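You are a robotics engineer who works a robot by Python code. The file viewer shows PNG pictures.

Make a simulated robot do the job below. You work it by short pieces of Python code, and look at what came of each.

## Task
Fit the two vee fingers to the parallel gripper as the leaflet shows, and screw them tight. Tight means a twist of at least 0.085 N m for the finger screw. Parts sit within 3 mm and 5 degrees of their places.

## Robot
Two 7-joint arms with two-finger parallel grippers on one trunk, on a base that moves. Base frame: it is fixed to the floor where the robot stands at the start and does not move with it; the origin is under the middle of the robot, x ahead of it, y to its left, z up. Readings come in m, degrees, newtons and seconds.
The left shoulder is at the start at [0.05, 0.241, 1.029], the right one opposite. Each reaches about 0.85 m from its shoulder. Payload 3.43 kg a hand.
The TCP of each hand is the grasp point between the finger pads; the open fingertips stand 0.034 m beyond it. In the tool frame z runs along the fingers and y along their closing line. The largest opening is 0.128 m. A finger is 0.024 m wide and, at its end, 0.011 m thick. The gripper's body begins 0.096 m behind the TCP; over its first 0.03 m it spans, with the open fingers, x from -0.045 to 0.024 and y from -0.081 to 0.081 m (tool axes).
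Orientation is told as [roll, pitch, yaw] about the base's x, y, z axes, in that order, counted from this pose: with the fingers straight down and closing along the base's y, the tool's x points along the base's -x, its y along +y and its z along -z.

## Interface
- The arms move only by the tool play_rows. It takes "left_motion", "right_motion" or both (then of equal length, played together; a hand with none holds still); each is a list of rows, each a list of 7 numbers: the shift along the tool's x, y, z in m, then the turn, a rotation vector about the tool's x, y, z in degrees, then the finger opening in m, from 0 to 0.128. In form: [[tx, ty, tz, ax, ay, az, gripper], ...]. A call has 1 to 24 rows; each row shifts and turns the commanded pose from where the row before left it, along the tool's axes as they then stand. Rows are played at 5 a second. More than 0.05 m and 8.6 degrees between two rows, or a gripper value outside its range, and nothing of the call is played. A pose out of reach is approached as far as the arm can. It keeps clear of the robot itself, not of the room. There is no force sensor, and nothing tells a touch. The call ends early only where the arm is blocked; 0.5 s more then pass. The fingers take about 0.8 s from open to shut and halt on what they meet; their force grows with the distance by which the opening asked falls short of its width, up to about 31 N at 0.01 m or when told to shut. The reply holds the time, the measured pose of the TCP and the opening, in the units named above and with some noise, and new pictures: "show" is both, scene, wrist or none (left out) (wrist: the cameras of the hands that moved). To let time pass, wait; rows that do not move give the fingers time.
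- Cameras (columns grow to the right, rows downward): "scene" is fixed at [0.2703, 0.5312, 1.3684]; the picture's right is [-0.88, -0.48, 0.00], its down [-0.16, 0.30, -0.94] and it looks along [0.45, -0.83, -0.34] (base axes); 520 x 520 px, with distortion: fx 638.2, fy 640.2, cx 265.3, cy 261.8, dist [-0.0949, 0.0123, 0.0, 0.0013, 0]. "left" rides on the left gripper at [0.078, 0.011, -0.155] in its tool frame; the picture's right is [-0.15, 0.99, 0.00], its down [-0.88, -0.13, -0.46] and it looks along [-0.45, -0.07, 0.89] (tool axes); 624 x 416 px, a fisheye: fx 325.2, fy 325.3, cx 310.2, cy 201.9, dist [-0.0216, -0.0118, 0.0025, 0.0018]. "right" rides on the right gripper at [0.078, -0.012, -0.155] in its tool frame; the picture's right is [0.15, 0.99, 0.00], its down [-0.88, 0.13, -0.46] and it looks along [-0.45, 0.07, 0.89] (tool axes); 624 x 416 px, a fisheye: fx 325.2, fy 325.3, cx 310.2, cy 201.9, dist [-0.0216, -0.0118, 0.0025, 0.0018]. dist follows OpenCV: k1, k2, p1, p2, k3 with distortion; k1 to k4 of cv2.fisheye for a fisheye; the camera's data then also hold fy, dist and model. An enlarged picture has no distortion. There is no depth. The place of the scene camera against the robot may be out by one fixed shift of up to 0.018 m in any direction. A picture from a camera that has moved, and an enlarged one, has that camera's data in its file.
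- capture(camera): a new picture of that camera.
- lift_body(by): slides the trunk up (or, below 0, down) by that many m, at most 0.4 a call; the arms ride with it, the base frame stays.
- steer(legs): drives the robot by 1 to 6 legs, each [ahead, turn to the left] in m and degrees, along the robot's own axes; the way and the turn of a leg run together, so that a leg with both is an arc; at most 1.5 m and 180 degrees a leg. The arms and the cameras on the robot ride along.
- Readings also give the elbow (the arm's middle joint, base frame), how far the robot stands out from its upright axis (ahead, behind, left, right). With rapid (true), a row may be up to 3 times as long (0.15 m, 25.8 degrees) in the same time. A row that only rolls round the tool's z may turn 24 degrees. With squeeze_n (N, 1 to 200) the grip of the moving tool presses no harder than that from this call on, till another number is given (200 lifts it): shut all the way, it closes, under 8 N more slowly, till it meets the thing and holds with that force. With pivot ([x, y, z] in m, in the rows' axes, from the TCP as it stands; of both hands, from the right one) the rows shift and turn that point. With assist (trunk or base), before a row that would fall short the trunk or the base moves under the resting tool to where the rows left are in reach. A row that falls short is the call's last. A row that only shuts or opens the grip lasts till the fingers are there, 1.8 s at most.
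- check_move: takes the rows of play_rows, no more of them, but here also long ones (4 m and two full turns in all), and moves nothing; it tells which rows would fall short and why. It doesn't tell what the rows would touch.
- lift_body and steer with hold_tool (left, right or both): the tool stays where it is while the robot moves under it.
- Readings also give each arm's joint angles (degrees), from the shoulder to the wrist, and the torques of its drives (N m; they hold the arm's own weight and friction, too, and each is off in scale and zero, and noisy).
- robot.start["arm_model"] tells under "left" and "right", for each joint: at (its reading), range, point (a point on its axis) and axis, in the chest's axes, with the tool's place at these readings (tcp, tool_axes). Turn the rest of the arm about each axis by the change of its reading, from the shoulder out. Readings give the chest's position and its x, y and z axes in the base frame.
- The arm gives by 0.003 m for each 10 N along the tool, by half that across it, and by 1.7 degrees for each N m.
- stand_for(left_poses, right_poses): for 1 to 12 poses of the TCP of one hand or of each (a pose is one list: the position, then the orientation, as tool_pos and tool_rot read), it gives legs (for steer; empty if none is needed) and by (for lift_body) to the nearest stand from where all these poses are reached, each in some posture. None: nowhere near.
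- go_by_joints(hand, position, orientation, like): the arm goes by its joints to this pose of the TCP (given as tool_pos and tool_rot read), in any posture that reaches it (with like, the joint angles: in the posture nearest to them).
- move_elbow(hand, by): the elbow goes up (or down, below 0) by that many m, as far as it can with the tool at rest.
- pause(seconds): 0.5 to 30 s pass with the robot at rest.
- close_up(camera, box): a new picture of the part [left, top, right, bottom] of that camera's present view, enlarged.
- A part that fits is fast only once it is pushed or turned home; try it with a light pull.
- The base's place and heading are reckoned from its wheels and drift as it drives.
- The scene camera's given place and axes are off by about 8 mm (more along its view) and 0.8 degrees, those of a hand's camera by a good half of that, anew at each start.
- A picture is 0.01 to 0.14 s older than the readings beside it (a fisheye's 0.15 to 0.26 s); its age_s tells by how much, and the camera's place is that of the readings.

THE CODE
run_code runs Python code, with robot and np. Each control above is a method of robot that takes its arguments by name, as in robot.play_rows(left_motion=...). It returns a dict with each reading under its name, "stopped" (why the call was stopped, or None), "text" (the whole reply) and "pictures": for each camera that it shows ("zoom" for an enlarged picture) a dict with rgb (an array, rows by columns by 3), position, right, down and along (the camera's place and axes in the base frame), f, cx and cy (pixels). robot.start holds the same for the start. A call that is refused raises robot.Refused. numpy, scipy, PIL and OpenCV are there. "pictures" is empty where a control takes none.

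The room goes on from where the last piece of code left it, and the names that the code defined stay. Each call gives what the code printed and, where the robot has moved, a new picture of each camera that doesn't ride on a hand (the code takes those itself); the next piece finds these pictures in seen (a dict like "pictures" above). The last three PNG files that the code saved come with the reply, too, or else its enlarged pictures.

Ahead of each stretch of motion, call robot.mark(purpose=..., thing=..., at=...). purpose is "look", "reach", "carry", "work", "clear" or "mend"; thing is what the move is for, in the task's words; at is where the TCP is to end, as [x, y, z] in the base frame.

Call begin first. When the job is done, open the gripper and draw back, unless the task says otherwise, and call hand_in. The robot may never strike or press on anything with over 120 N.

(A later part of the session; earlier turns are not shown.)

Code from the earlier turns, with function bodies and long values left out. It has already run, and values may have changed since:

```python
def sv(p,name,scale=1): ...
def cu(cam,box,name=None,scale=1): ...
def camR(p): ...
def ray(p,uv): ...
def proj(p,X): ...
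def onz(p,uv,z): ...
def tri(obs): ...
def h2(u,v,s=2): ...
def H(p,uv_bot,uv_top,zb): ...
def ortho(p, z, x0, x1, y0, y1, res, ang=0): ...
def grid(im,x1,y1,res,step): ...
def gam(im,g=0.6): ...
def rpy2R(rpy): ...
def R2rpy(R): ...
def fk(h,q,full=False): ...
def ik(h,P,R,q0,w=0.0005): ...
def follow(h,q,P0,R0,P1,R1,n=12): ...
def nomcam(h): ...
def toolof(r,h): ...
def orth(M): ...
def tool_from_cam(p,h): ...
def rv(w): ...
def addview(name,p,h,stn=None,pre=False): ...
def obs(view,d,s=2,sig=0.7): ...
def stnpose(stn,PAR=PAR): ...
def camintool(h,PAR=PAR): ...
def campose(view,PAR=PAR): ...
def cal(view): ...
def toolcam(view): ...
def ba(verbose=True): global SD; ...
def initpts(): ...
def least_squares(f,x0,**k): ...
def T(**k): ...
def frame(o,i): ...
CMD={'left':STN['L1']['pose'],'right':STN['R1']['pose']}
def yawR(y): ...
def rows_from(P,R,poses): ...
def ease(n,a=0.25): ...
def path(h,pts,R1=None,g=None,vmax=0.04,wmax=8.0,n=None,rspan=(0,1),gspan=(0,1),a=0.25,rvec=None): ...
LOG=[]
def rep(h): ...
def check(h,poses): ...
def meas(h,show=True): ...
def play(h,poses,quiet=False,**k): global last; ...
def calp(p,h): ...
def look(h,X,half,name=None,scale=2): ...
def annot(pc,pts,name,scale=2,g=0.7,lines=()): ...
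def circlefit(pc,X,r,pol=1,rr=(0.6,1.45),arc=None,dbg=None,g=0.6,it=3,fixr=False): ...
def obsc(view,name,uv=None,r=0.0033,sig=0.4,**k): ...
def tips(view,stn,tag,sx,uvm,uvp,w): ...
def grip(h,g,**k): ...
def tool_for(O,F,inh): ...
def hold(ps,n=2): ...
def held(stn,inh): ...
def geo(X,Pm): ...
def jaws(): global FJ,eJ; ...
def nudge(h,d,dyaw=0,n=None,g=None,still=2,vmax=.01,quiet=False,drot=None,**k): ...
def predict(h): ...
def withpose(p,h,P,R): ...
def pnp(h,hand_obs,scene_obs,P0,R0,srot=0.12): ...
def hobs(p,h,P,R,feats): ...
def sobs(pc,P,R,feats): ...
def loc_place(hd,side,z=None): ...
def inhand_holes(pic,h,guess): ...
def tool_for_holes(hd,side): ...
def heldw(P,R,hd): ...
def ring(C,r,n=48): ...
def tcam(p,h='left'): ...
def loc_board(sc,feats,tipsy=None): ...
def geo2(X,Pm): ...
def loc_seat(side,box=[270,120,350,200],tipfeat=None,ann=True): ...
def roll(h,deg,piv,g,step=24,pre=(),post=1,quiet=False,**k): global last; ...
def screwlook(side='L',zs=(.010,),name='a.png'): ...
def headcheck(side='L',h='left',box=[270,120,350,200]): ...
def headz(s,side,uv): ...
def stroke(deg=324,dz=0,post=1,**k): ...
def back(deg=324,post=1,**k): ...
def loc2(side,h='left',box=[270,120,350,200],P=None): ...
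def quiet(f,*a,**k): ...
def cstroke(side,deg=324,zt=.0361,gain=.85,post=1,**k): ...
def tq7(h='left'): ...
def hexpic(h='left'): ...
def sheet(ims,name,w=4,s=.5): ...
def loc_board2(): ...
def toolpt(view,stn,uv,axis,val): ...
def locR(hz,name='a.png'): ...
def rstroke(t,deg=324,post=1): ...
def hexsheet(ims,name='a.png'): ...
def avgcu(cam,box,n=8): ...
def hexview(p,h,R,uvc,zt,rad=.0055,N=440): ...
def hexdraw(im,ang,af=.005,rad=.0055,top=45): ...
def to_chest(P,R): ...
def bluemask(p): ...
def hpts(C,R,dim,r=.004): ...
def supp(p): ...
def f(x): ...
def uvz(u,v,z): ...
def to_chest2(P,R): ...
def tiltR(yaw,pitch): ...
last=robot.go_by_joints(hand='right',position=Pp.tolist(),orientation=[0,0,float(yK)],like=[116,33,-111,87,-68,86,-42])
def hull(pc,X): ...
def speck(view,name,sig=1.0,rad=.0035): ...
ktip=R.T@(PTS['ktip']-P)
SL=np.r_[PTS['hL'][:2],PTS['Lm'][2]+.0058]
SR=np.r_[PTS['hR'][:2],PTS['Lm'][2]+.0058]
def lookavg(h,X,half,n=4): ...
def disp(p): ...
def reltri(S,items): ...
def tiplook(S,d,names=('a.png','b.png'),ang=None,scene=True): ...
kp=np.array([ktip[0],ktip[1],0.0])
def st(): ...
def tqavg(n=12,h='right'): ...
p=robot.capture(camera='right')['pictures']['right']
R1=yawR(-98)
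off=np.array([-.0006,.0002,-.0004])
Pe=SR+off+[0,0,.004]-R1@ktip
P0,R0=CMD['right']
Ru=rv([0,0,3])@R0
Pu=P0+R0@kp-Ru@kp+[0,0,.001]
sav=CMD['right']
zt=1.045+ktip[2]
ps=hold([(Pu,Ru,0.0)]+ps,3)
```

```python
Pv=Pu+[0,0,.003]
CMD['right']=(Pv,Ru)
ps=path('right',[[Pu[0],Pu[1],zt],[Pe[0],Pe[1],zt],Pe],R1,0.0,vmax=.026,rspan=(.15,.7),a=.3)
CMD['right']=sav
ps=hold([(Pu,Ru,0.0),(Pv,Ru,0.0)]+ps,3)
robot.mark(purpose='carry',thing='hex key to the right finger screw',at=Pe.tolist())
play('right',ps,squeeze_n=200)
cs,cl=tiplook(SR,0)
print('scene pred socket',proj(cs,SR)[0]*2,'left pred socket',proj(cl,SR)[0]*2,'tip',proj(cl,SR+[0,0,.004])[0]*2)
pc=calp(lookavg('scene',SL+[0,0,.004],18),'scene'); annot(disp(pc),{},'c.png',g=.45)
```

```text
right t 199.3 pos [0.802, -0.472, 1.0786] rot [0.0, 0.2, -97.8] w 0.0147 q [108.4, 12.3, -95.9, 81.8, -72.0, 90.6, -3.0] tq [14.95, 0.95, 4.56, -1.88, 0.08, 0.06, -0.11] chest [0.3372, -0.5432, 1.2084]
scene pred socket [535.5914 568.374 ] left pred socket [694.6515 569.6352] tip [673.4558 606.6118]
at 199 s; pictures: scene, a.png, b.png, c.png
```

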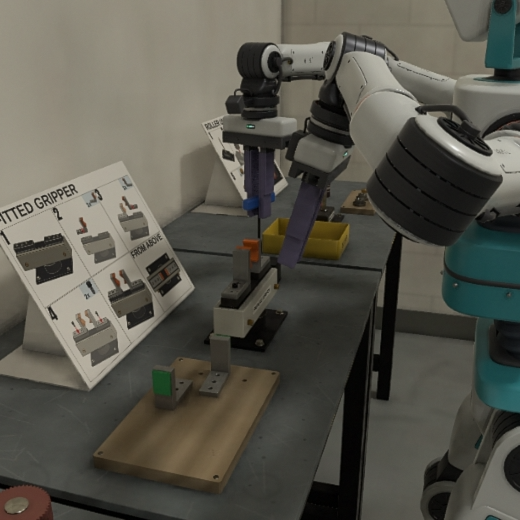

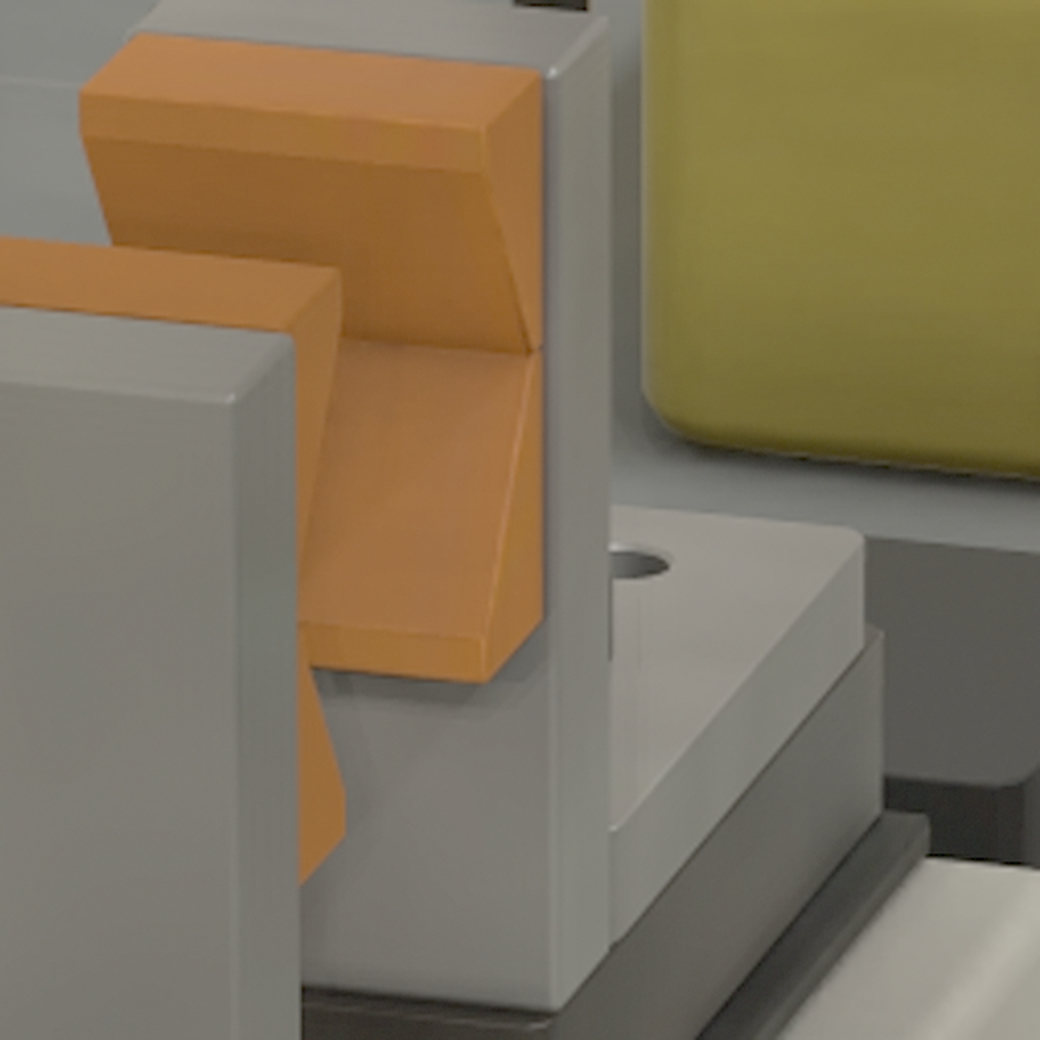

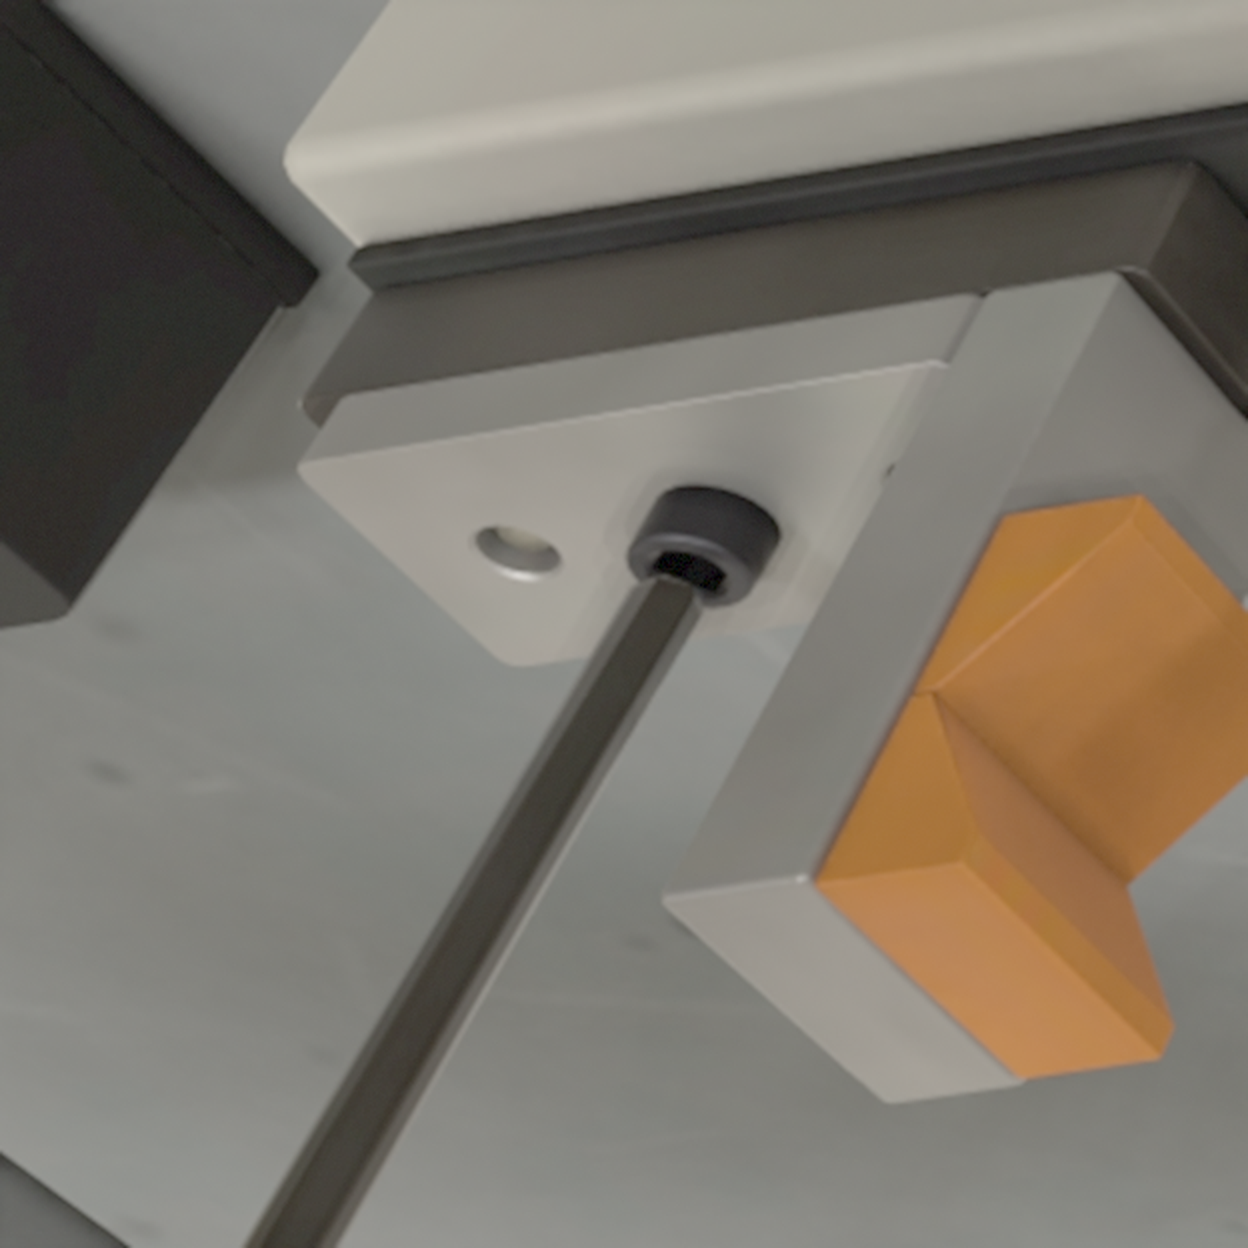

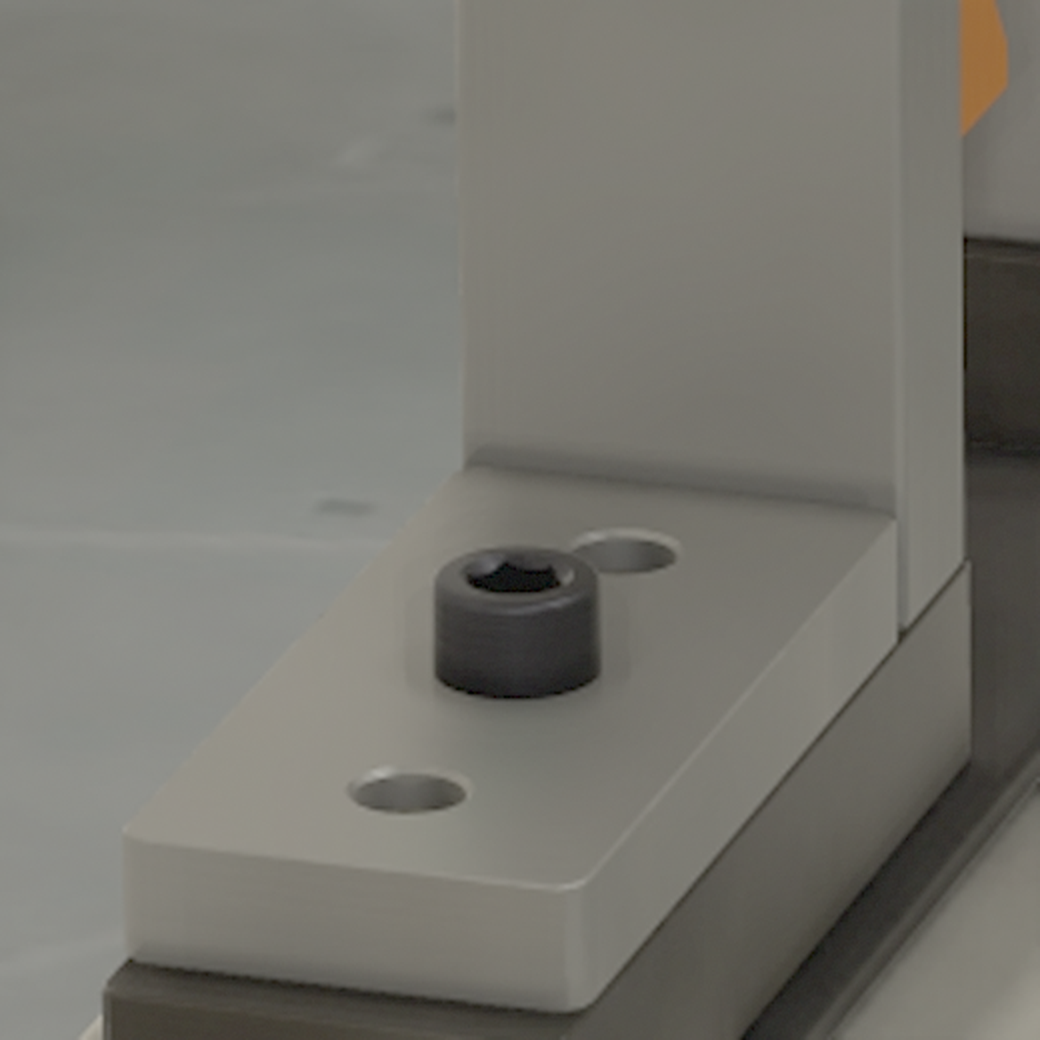

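```python
c1=calp(lookavg('left',SR+[0,0,.003],12,6),'left'); q=disp(c1); annot(q,{},'b.png',g=.4)
c2=calp(lookavg('scene',SR+[0,0,.03],24,6),'scene'); q=disp(c2); annot(q,{},'a.png',g=.45)
for dz in (0,.004,.05,.06,.07): print(dz,'scene',proj(c2,SR+[0,0,dz])[0]*2,'left',proj(c1,SR+[0,0,dz])[0]*2)
for d in np.eye(3)*.001: print('per mm scene',(proj(c2,SR+d)-proj(c2,SR))[0]*2,'left',(proj(c1,SR+d)-proj(c1,SR))[0]*2)
print(c1['rgb'].shape,c2['rgb'].shape)
```

```text
0 scene [530.7303 859.4325] left [655.0515 589.4352]
0.004 scene [530.7036 815.5788] left [633.8558 626.4118]
0.05 scene [530.393  303.9225] left [ 365.5137 1094.5436]
0.06 scene [530.3243 190.8747] left [ 300.4512 1208.0473]
0.07 scene [530.2553  77.165 ] left [ 232.6528 1326.3239]
per mm scene [-10.205   -1.8564] left [5.1869 7.645 ]
per mm scene [-5.5607  3.4257] left [12.2294 -0.1342]
per mm scene [ -0.0067 -10.954 ] left [-5.2697  9.1932]
(624, 624, 3) (520, 520, 3)
at 199 s; pictures: b.png, a.png
```

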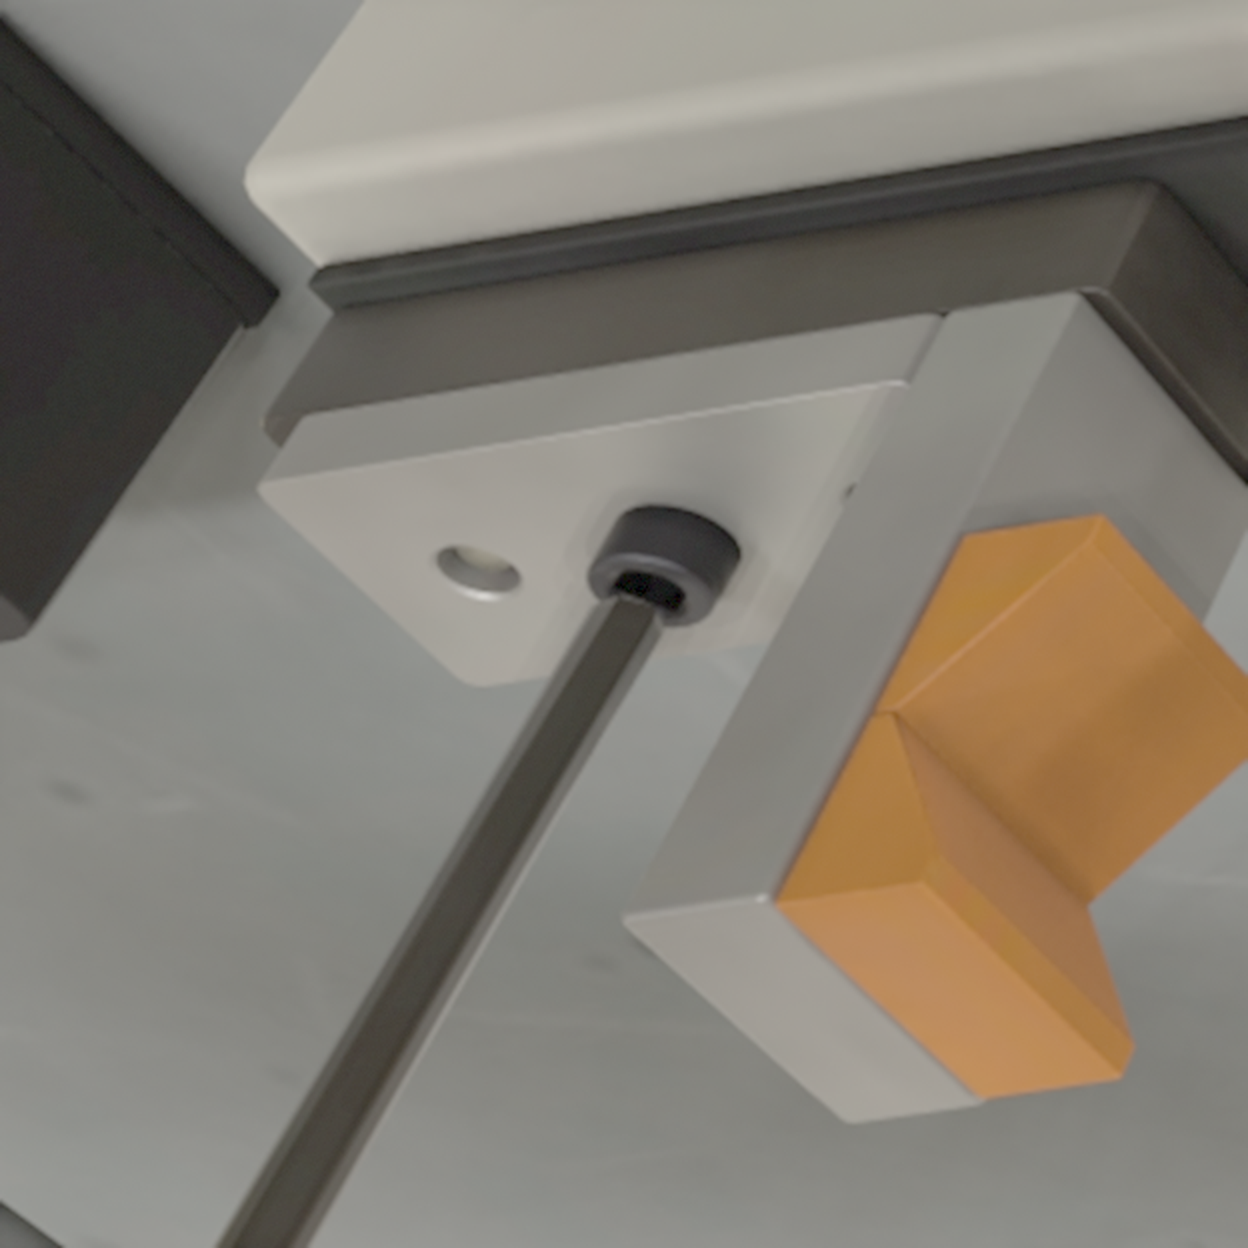

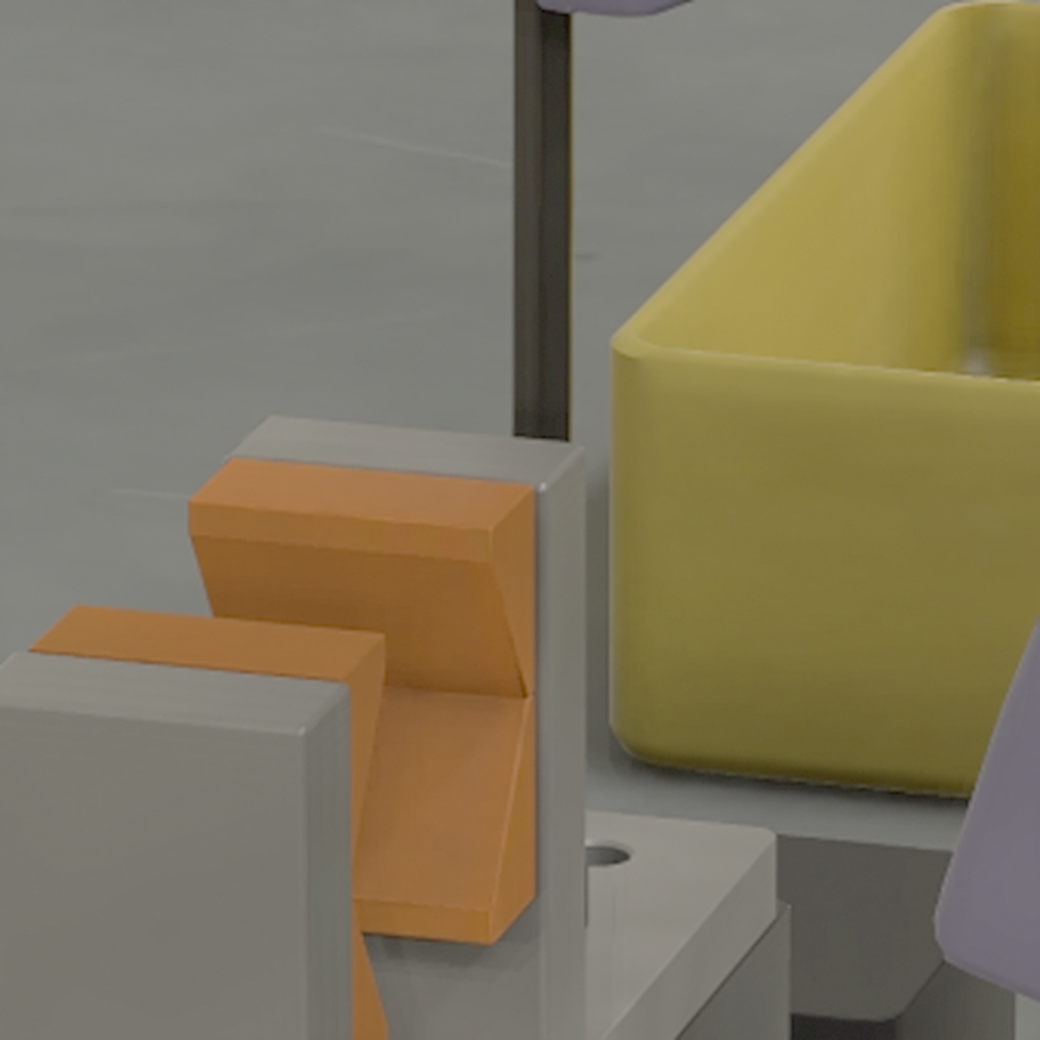

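```python
P0,R0=CMD['right']; d=np.array([.0011,-.0004,0])
ps=[(P0+d+[0,0,-z],R0,0.0) for z in (.0012,.0025,.0035,.005,.0064,.0074)]
robot.mark(purpose='work',thing='hex key into the right finger screw',at=ps[-1][0].tolist())
play('right',hold(ps,2),quiet=True); st(); print(CMD['right'][0])
cs,cl=tiplook(SR,0)
```

```text
yaw cmd -98.0 pos [0.8035, -0.4715, 1.0723] rot [0.1, 0.2, -97.8] w 0.0147 tq [14.44, 1.06, 4.43, -1.76, 0.14, -0.02, -0.12]
[ 0.8037 -0.4726  1.0709]
at 201 s; pictures: scene, a.png, b.png
```

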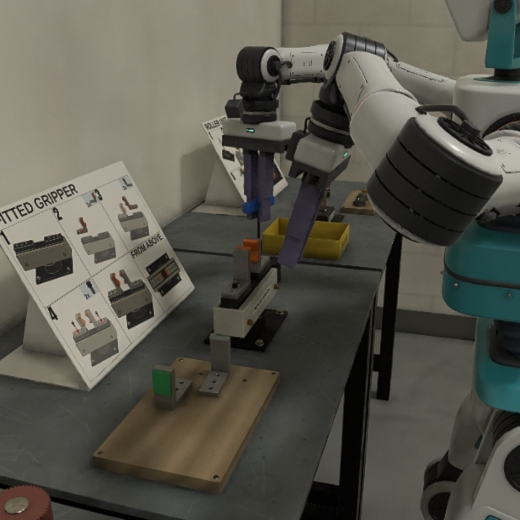

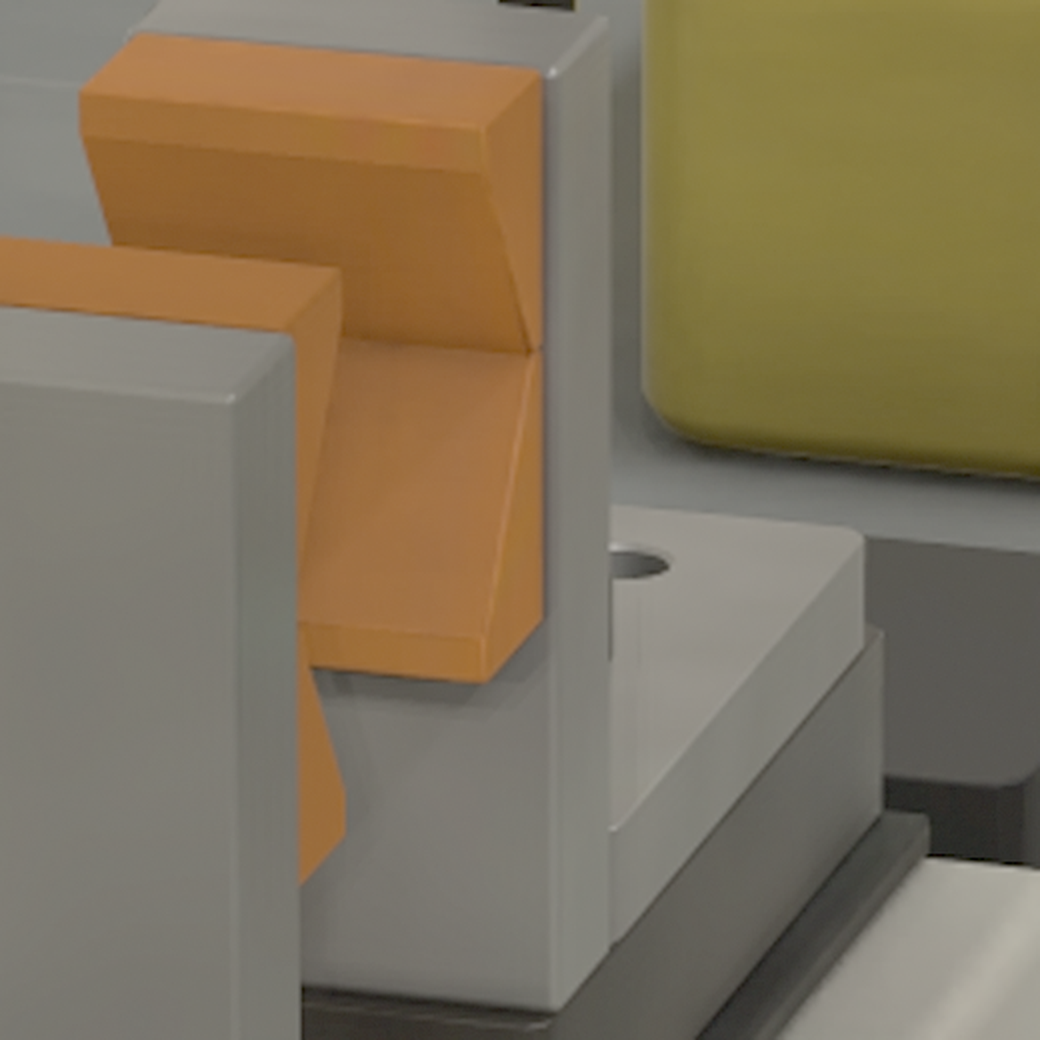

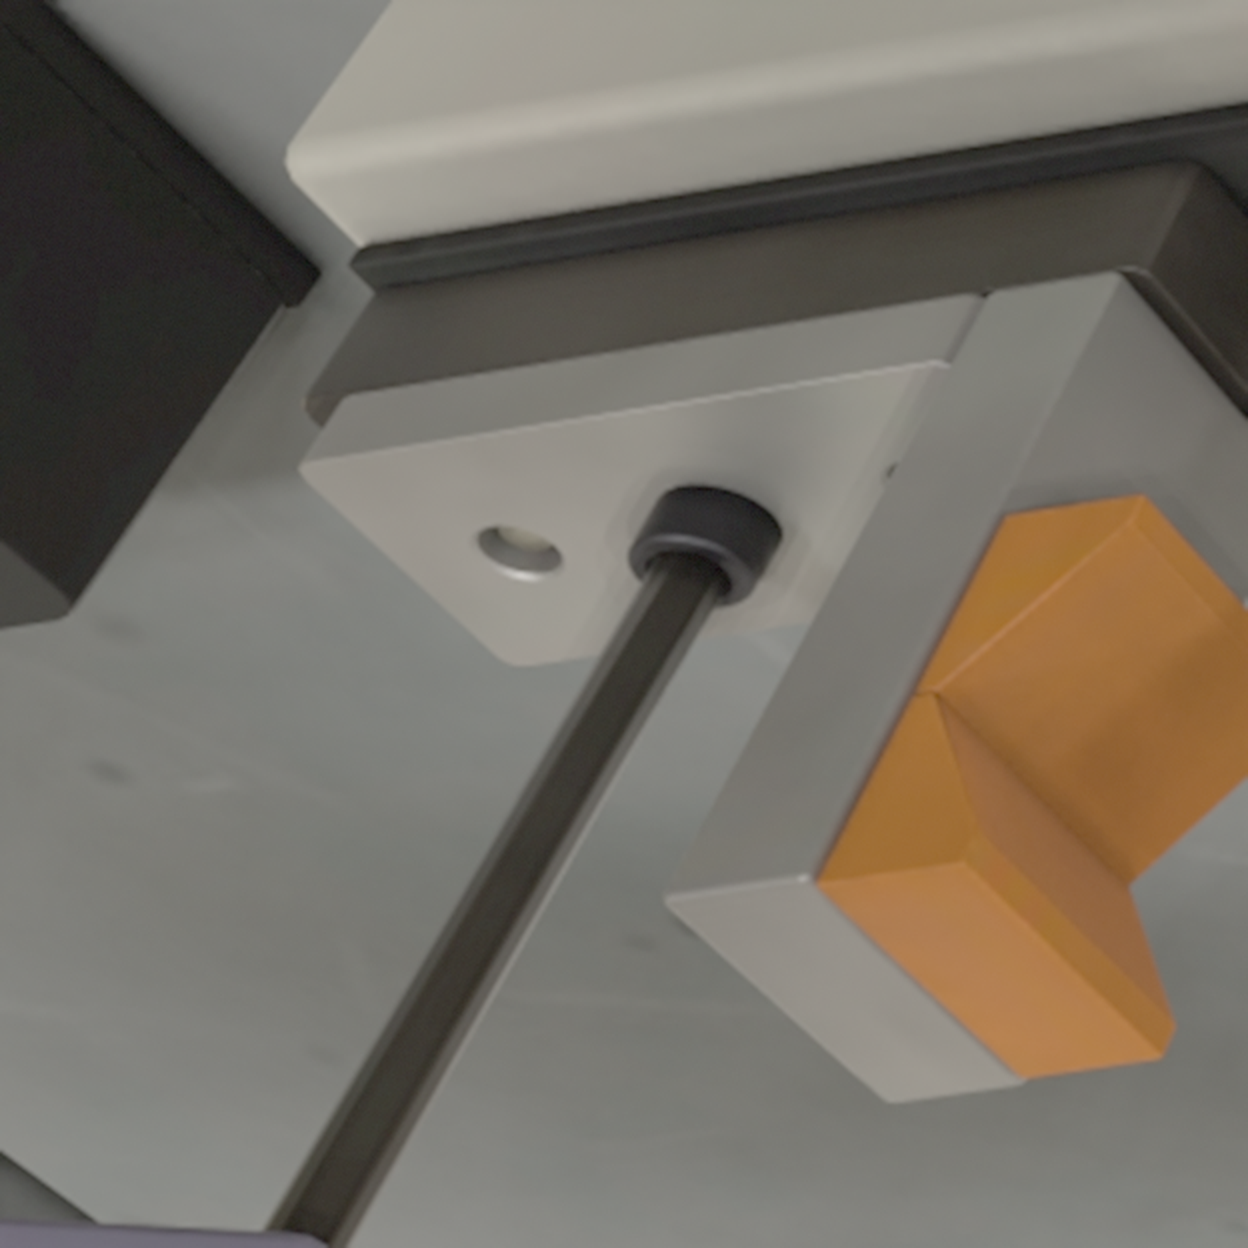

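```python
robot.mark(purpose='work',thing='tighten the right finger screw with the hex key',at=(CMD['right'][0]+[0,0,-.0012]).tolist())
roll('right',5,kp,0.0,post=0,quiet=True,pre=[[0,0,.0012,0,0,3,0]],squeeze_n=10); st()
for i in range(8):
    dt=tq7('right')+.11
    if last['right_gripper_width']>0.0160 or dt>.16: break
    roll('right',5 if dt<.1 else 4,kp,0.0,post=0,quiet=True); st()
cs,cl=tiplook(SR,0)
p=robot.capture(camera='right')['pictures']['right']; sv(p,'c.png',2)
```

```text
yaw cmd -106.0 pos [0.803, -0.4723, 1.0716] rot [0.1, 0.4, -105.9] w 0.0154 tq [13.48, 0.35, 3.53, -1.54, 0.0, 0.01, -0.09]
yaw cmd -111.0 pos [0.8033, -0.4721, 1.0715] rot [-0.2, 0.2, -110.7] w 0.0154 tq [14.28, 1.32, 3.8, -1.32, 0.0, -0.02, -0.06]
yaw cmd -116.0 pos [0.8031, -0.4721, 1.0716] rot [0.0, 0.2, -115.6] w 0.0154 tq [14.15, 0.47, 3.61, -1.47, 0.15, 0.07, 0.08]
at 203 s; pictures: scene, a.png, b.png, c.png
```

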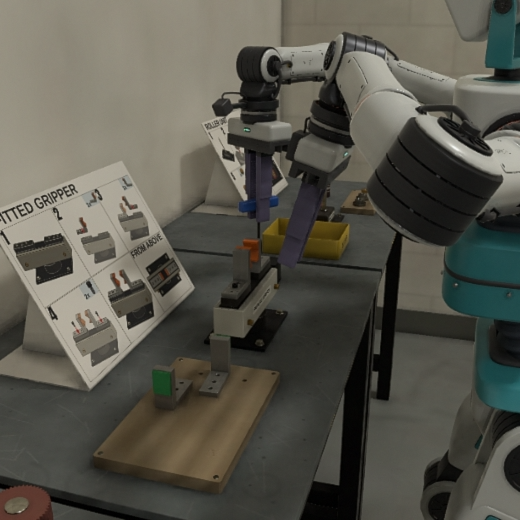

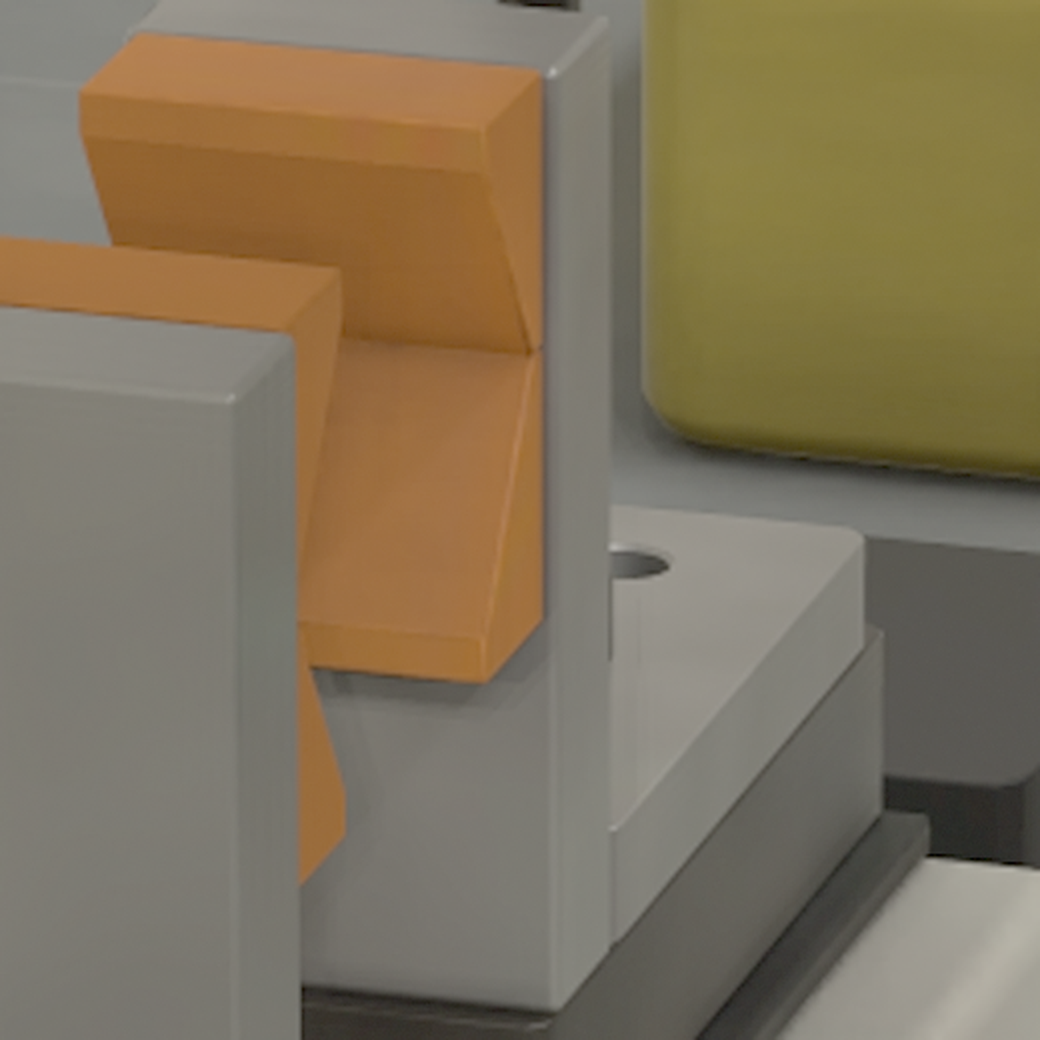

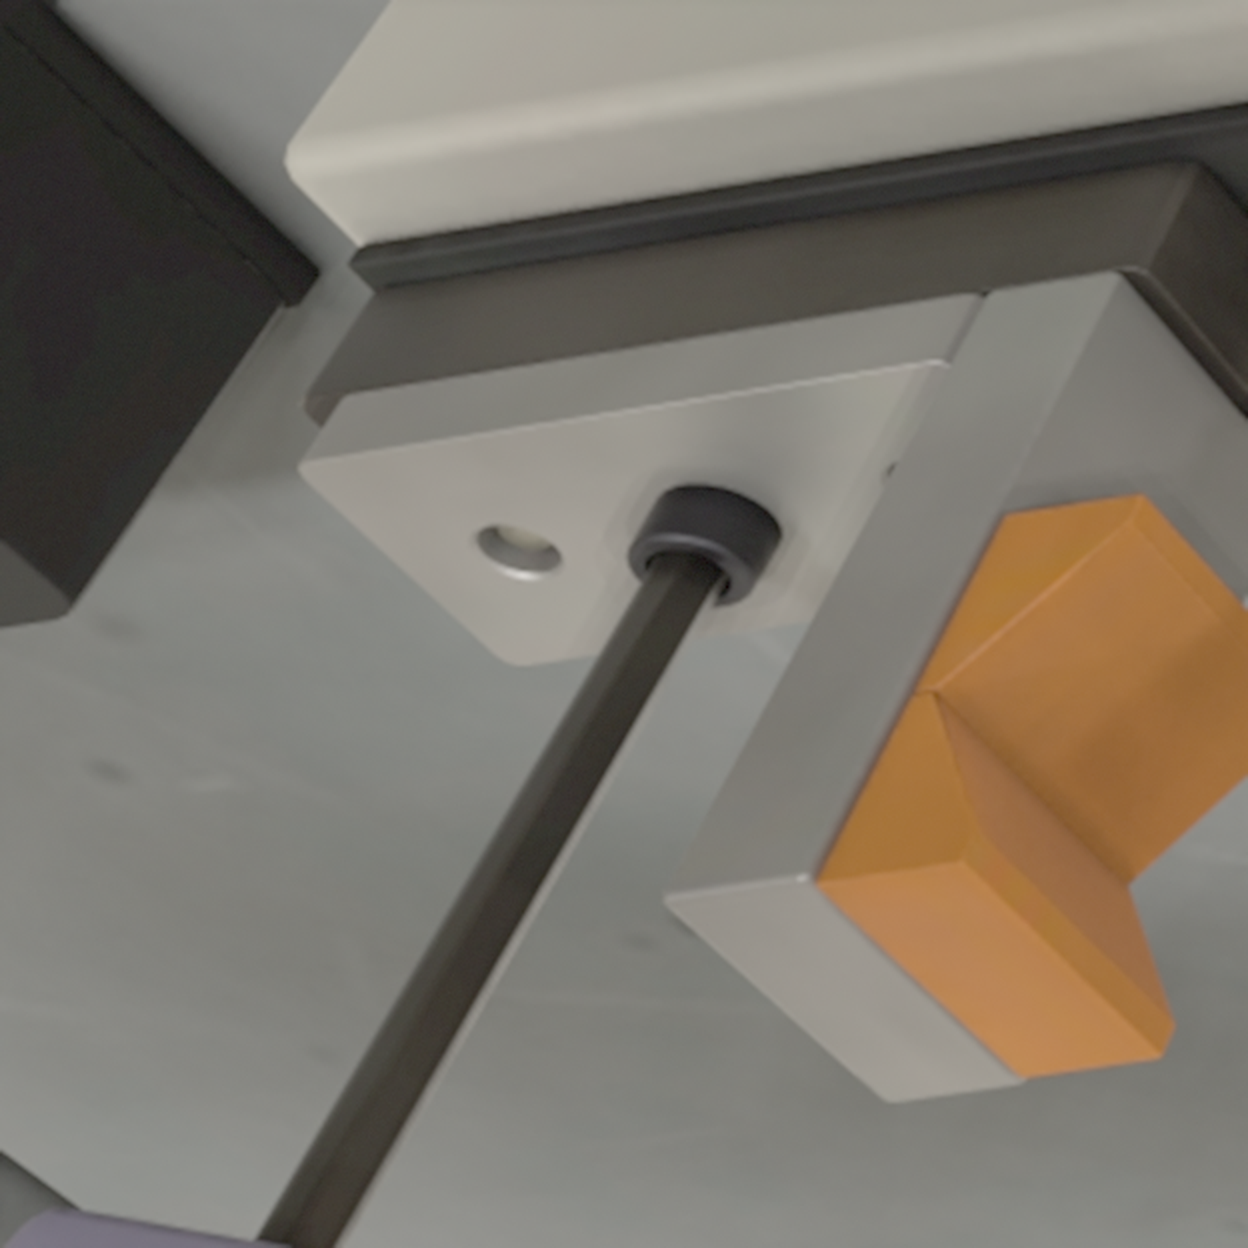

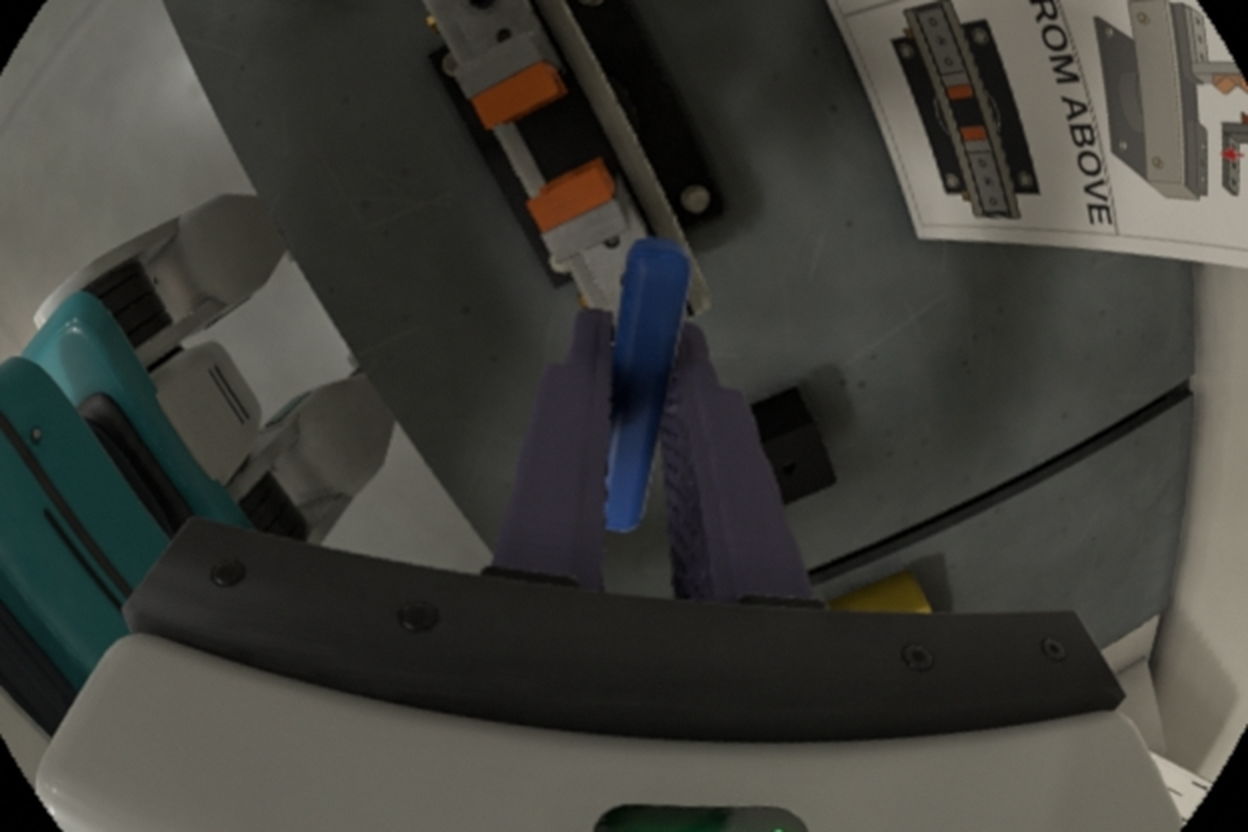

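```python
roll('right',3,kp,0.0,post=1,quiet=True); st()
p=robot.capture(camera='right')['pictures']['right']; sv(p,'c.png',2)
pc=calp(lookavg('left',SL+[0,0,.002],26,6),'left'); annot(disp(pc),{},'b.png',g=.4)
```

```text
yaw cmd -119.0 pos [0.8031, -0.4721, 1.0716] rot [-0.1, 0.3, -118.3] w 0.0154 tq [13.21, 0.3, 3.28, -1.1, 0.2, 0.08, 0.08]
at 203 s; pictures: scene, c.png, b.png
```

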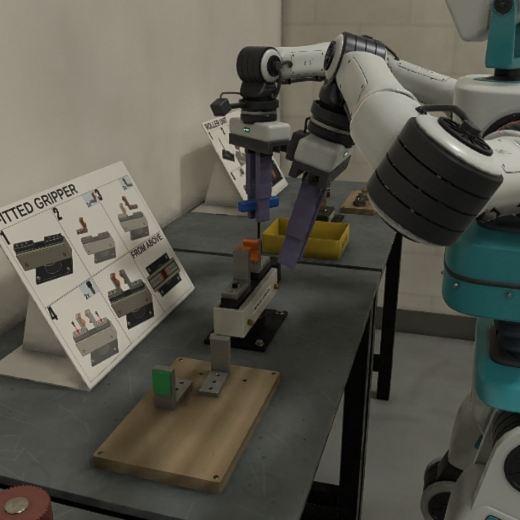

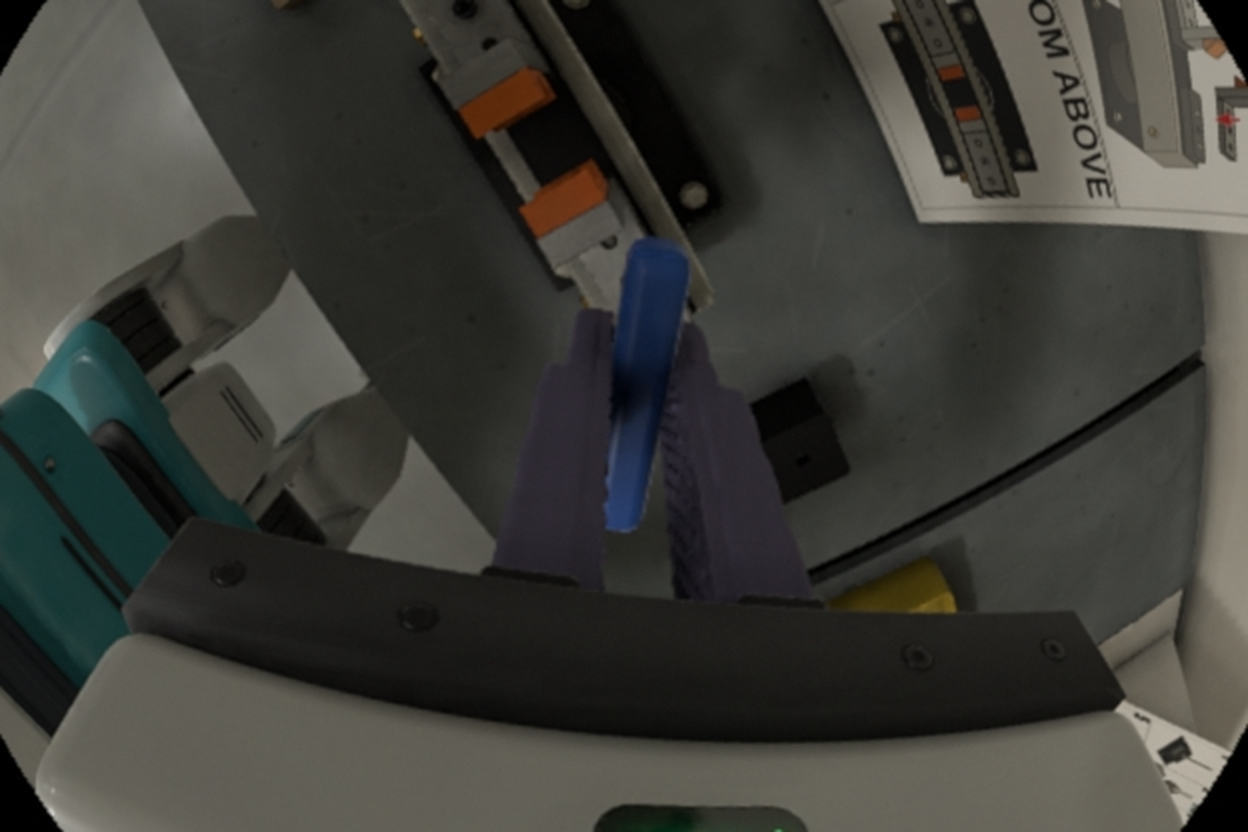

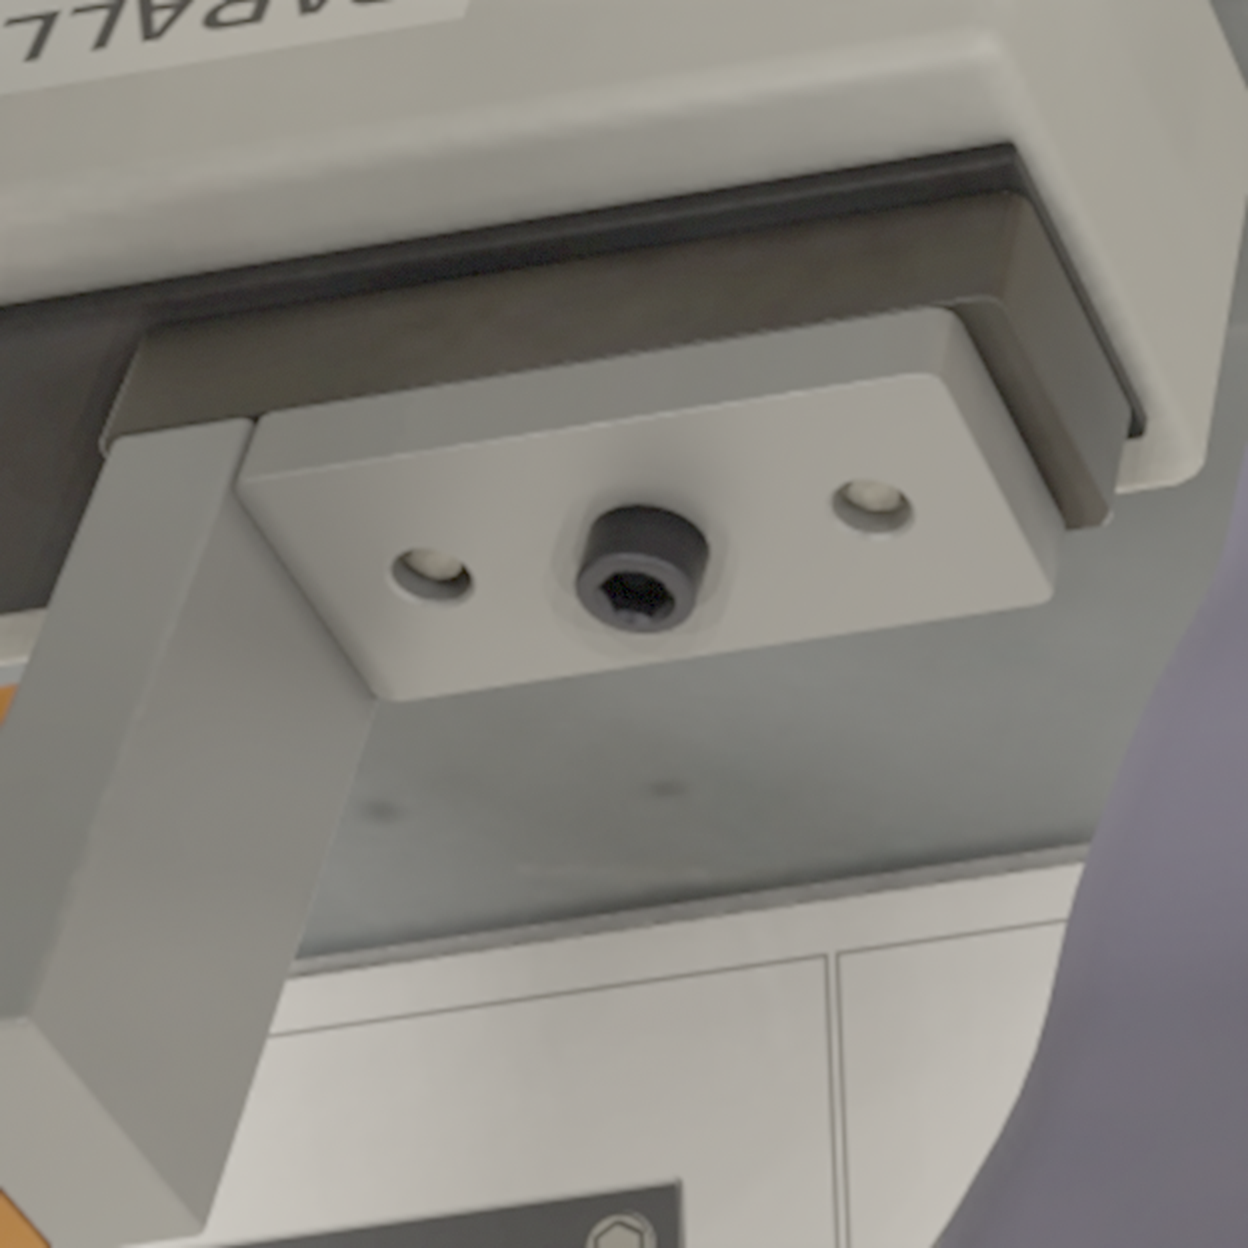

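```python
import cv2
from PIL import Image
def rect(pc,C,half=.007,n=600):
    g=np.linspace(-half,half,n); X,Y=np.meshgrid(g,-g)
    pts=np.c_[C[0]+X.ravel(),C[1]+Y.ravel(),np.full(X.size,C[2])]
    uv=proj(pc,pts).astype('f4'); im=pc.get('f32',pc['rgb']).astype('f4')
    return cv2.remap(im,uv[:,0].reshape(n,n),uv[:,1].reshape(n,n),cv2.INTER_CUBIC)
pl=calp(lookavg('left',SL,26,12),'left'); psn=calp(lookavg('scene',SL,18,12),'scene')
A=np.hstack([rect(pl,SL),rect(psn,SL)]); A=np.clip(A/110,0,1)**.55*255
Image.fromarray(A.astype('u1')).save('a.png')
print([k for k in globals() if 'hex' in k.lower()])
```

```text
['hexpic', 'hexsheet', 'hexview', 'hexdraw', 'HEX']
at 203 s; pictures: a.png
```

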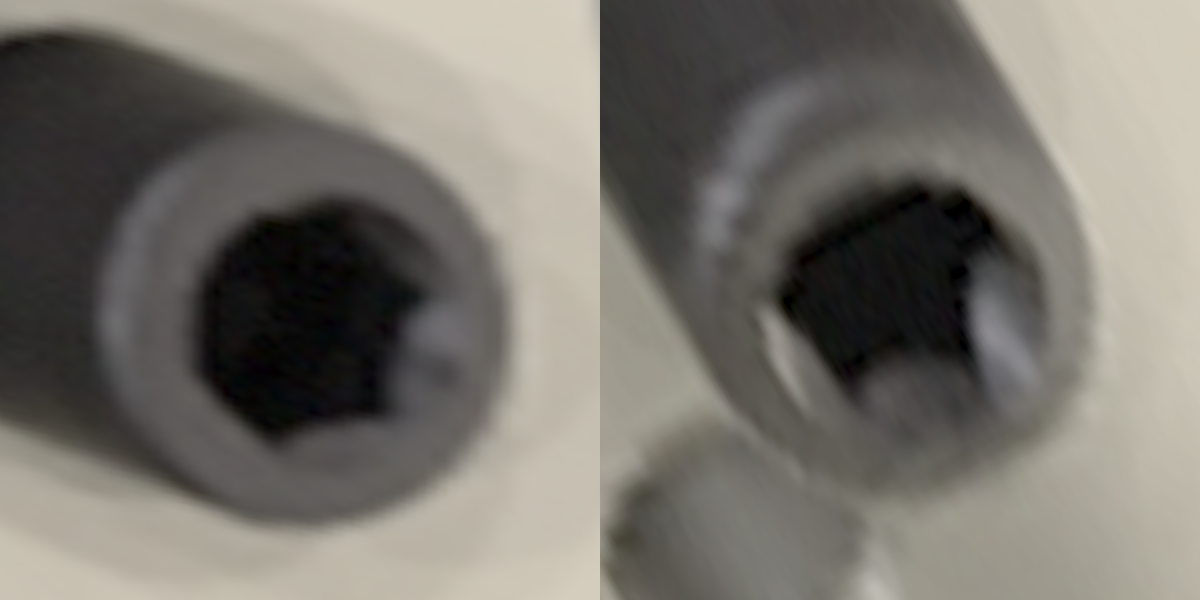

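```python
from PIL import ImageDraw
tiles=[]
for k in ['q1','q2','q3','q4','pr','k4','k7','rk','lk','lk2','u1','u2','u3','v1','v2','v3','w0','w1','w2','w3','x1','x2','y1','y2','pl','psn']:
    p_=globals()[k]
    try:
        uv=proj(p_,SL)[0]; H_,W_=p_['rgb'].shape[:2]
        sc=np.linalg.norm(proj(p_,SL+[.001,0,0])[0]-uv)
        if 0<uv[0]<W_ and 0<uv[1]<H_ and sc>2.5:
            im=np.clip(rect(p_,SL,.012,300)/110,0,1)**.55*255; im=Image.fromarray(im.astype('u1')); ImageDraw.Draw(im).text((4,4),k,fill=(255,0,0)); tiles.append(np.array(im)); print(k,np.round(p_['position'],3),round(sc,1))
    except Exception as e: print(k,e)
while len(tiles)%4: tiles.append(0*tiles[0])
Image.fromarray(np.vstack([np.hstack(tiles[i:i+4]) for i in range(0,len(tiles),4)])).save('a.png')
```

```text
lk2 [ 0.726 -0.464  1.15 ] 5.4
y1 [0.27  0.531 1.368] 7.5
y2 [ 0.491 -0.232  1.226] 4.3
pl [ 0.494 -0.229  1.225] 4.4
psn [0.268 0.511 1.362] 7.6
at 203 s; pictures: a.png
```

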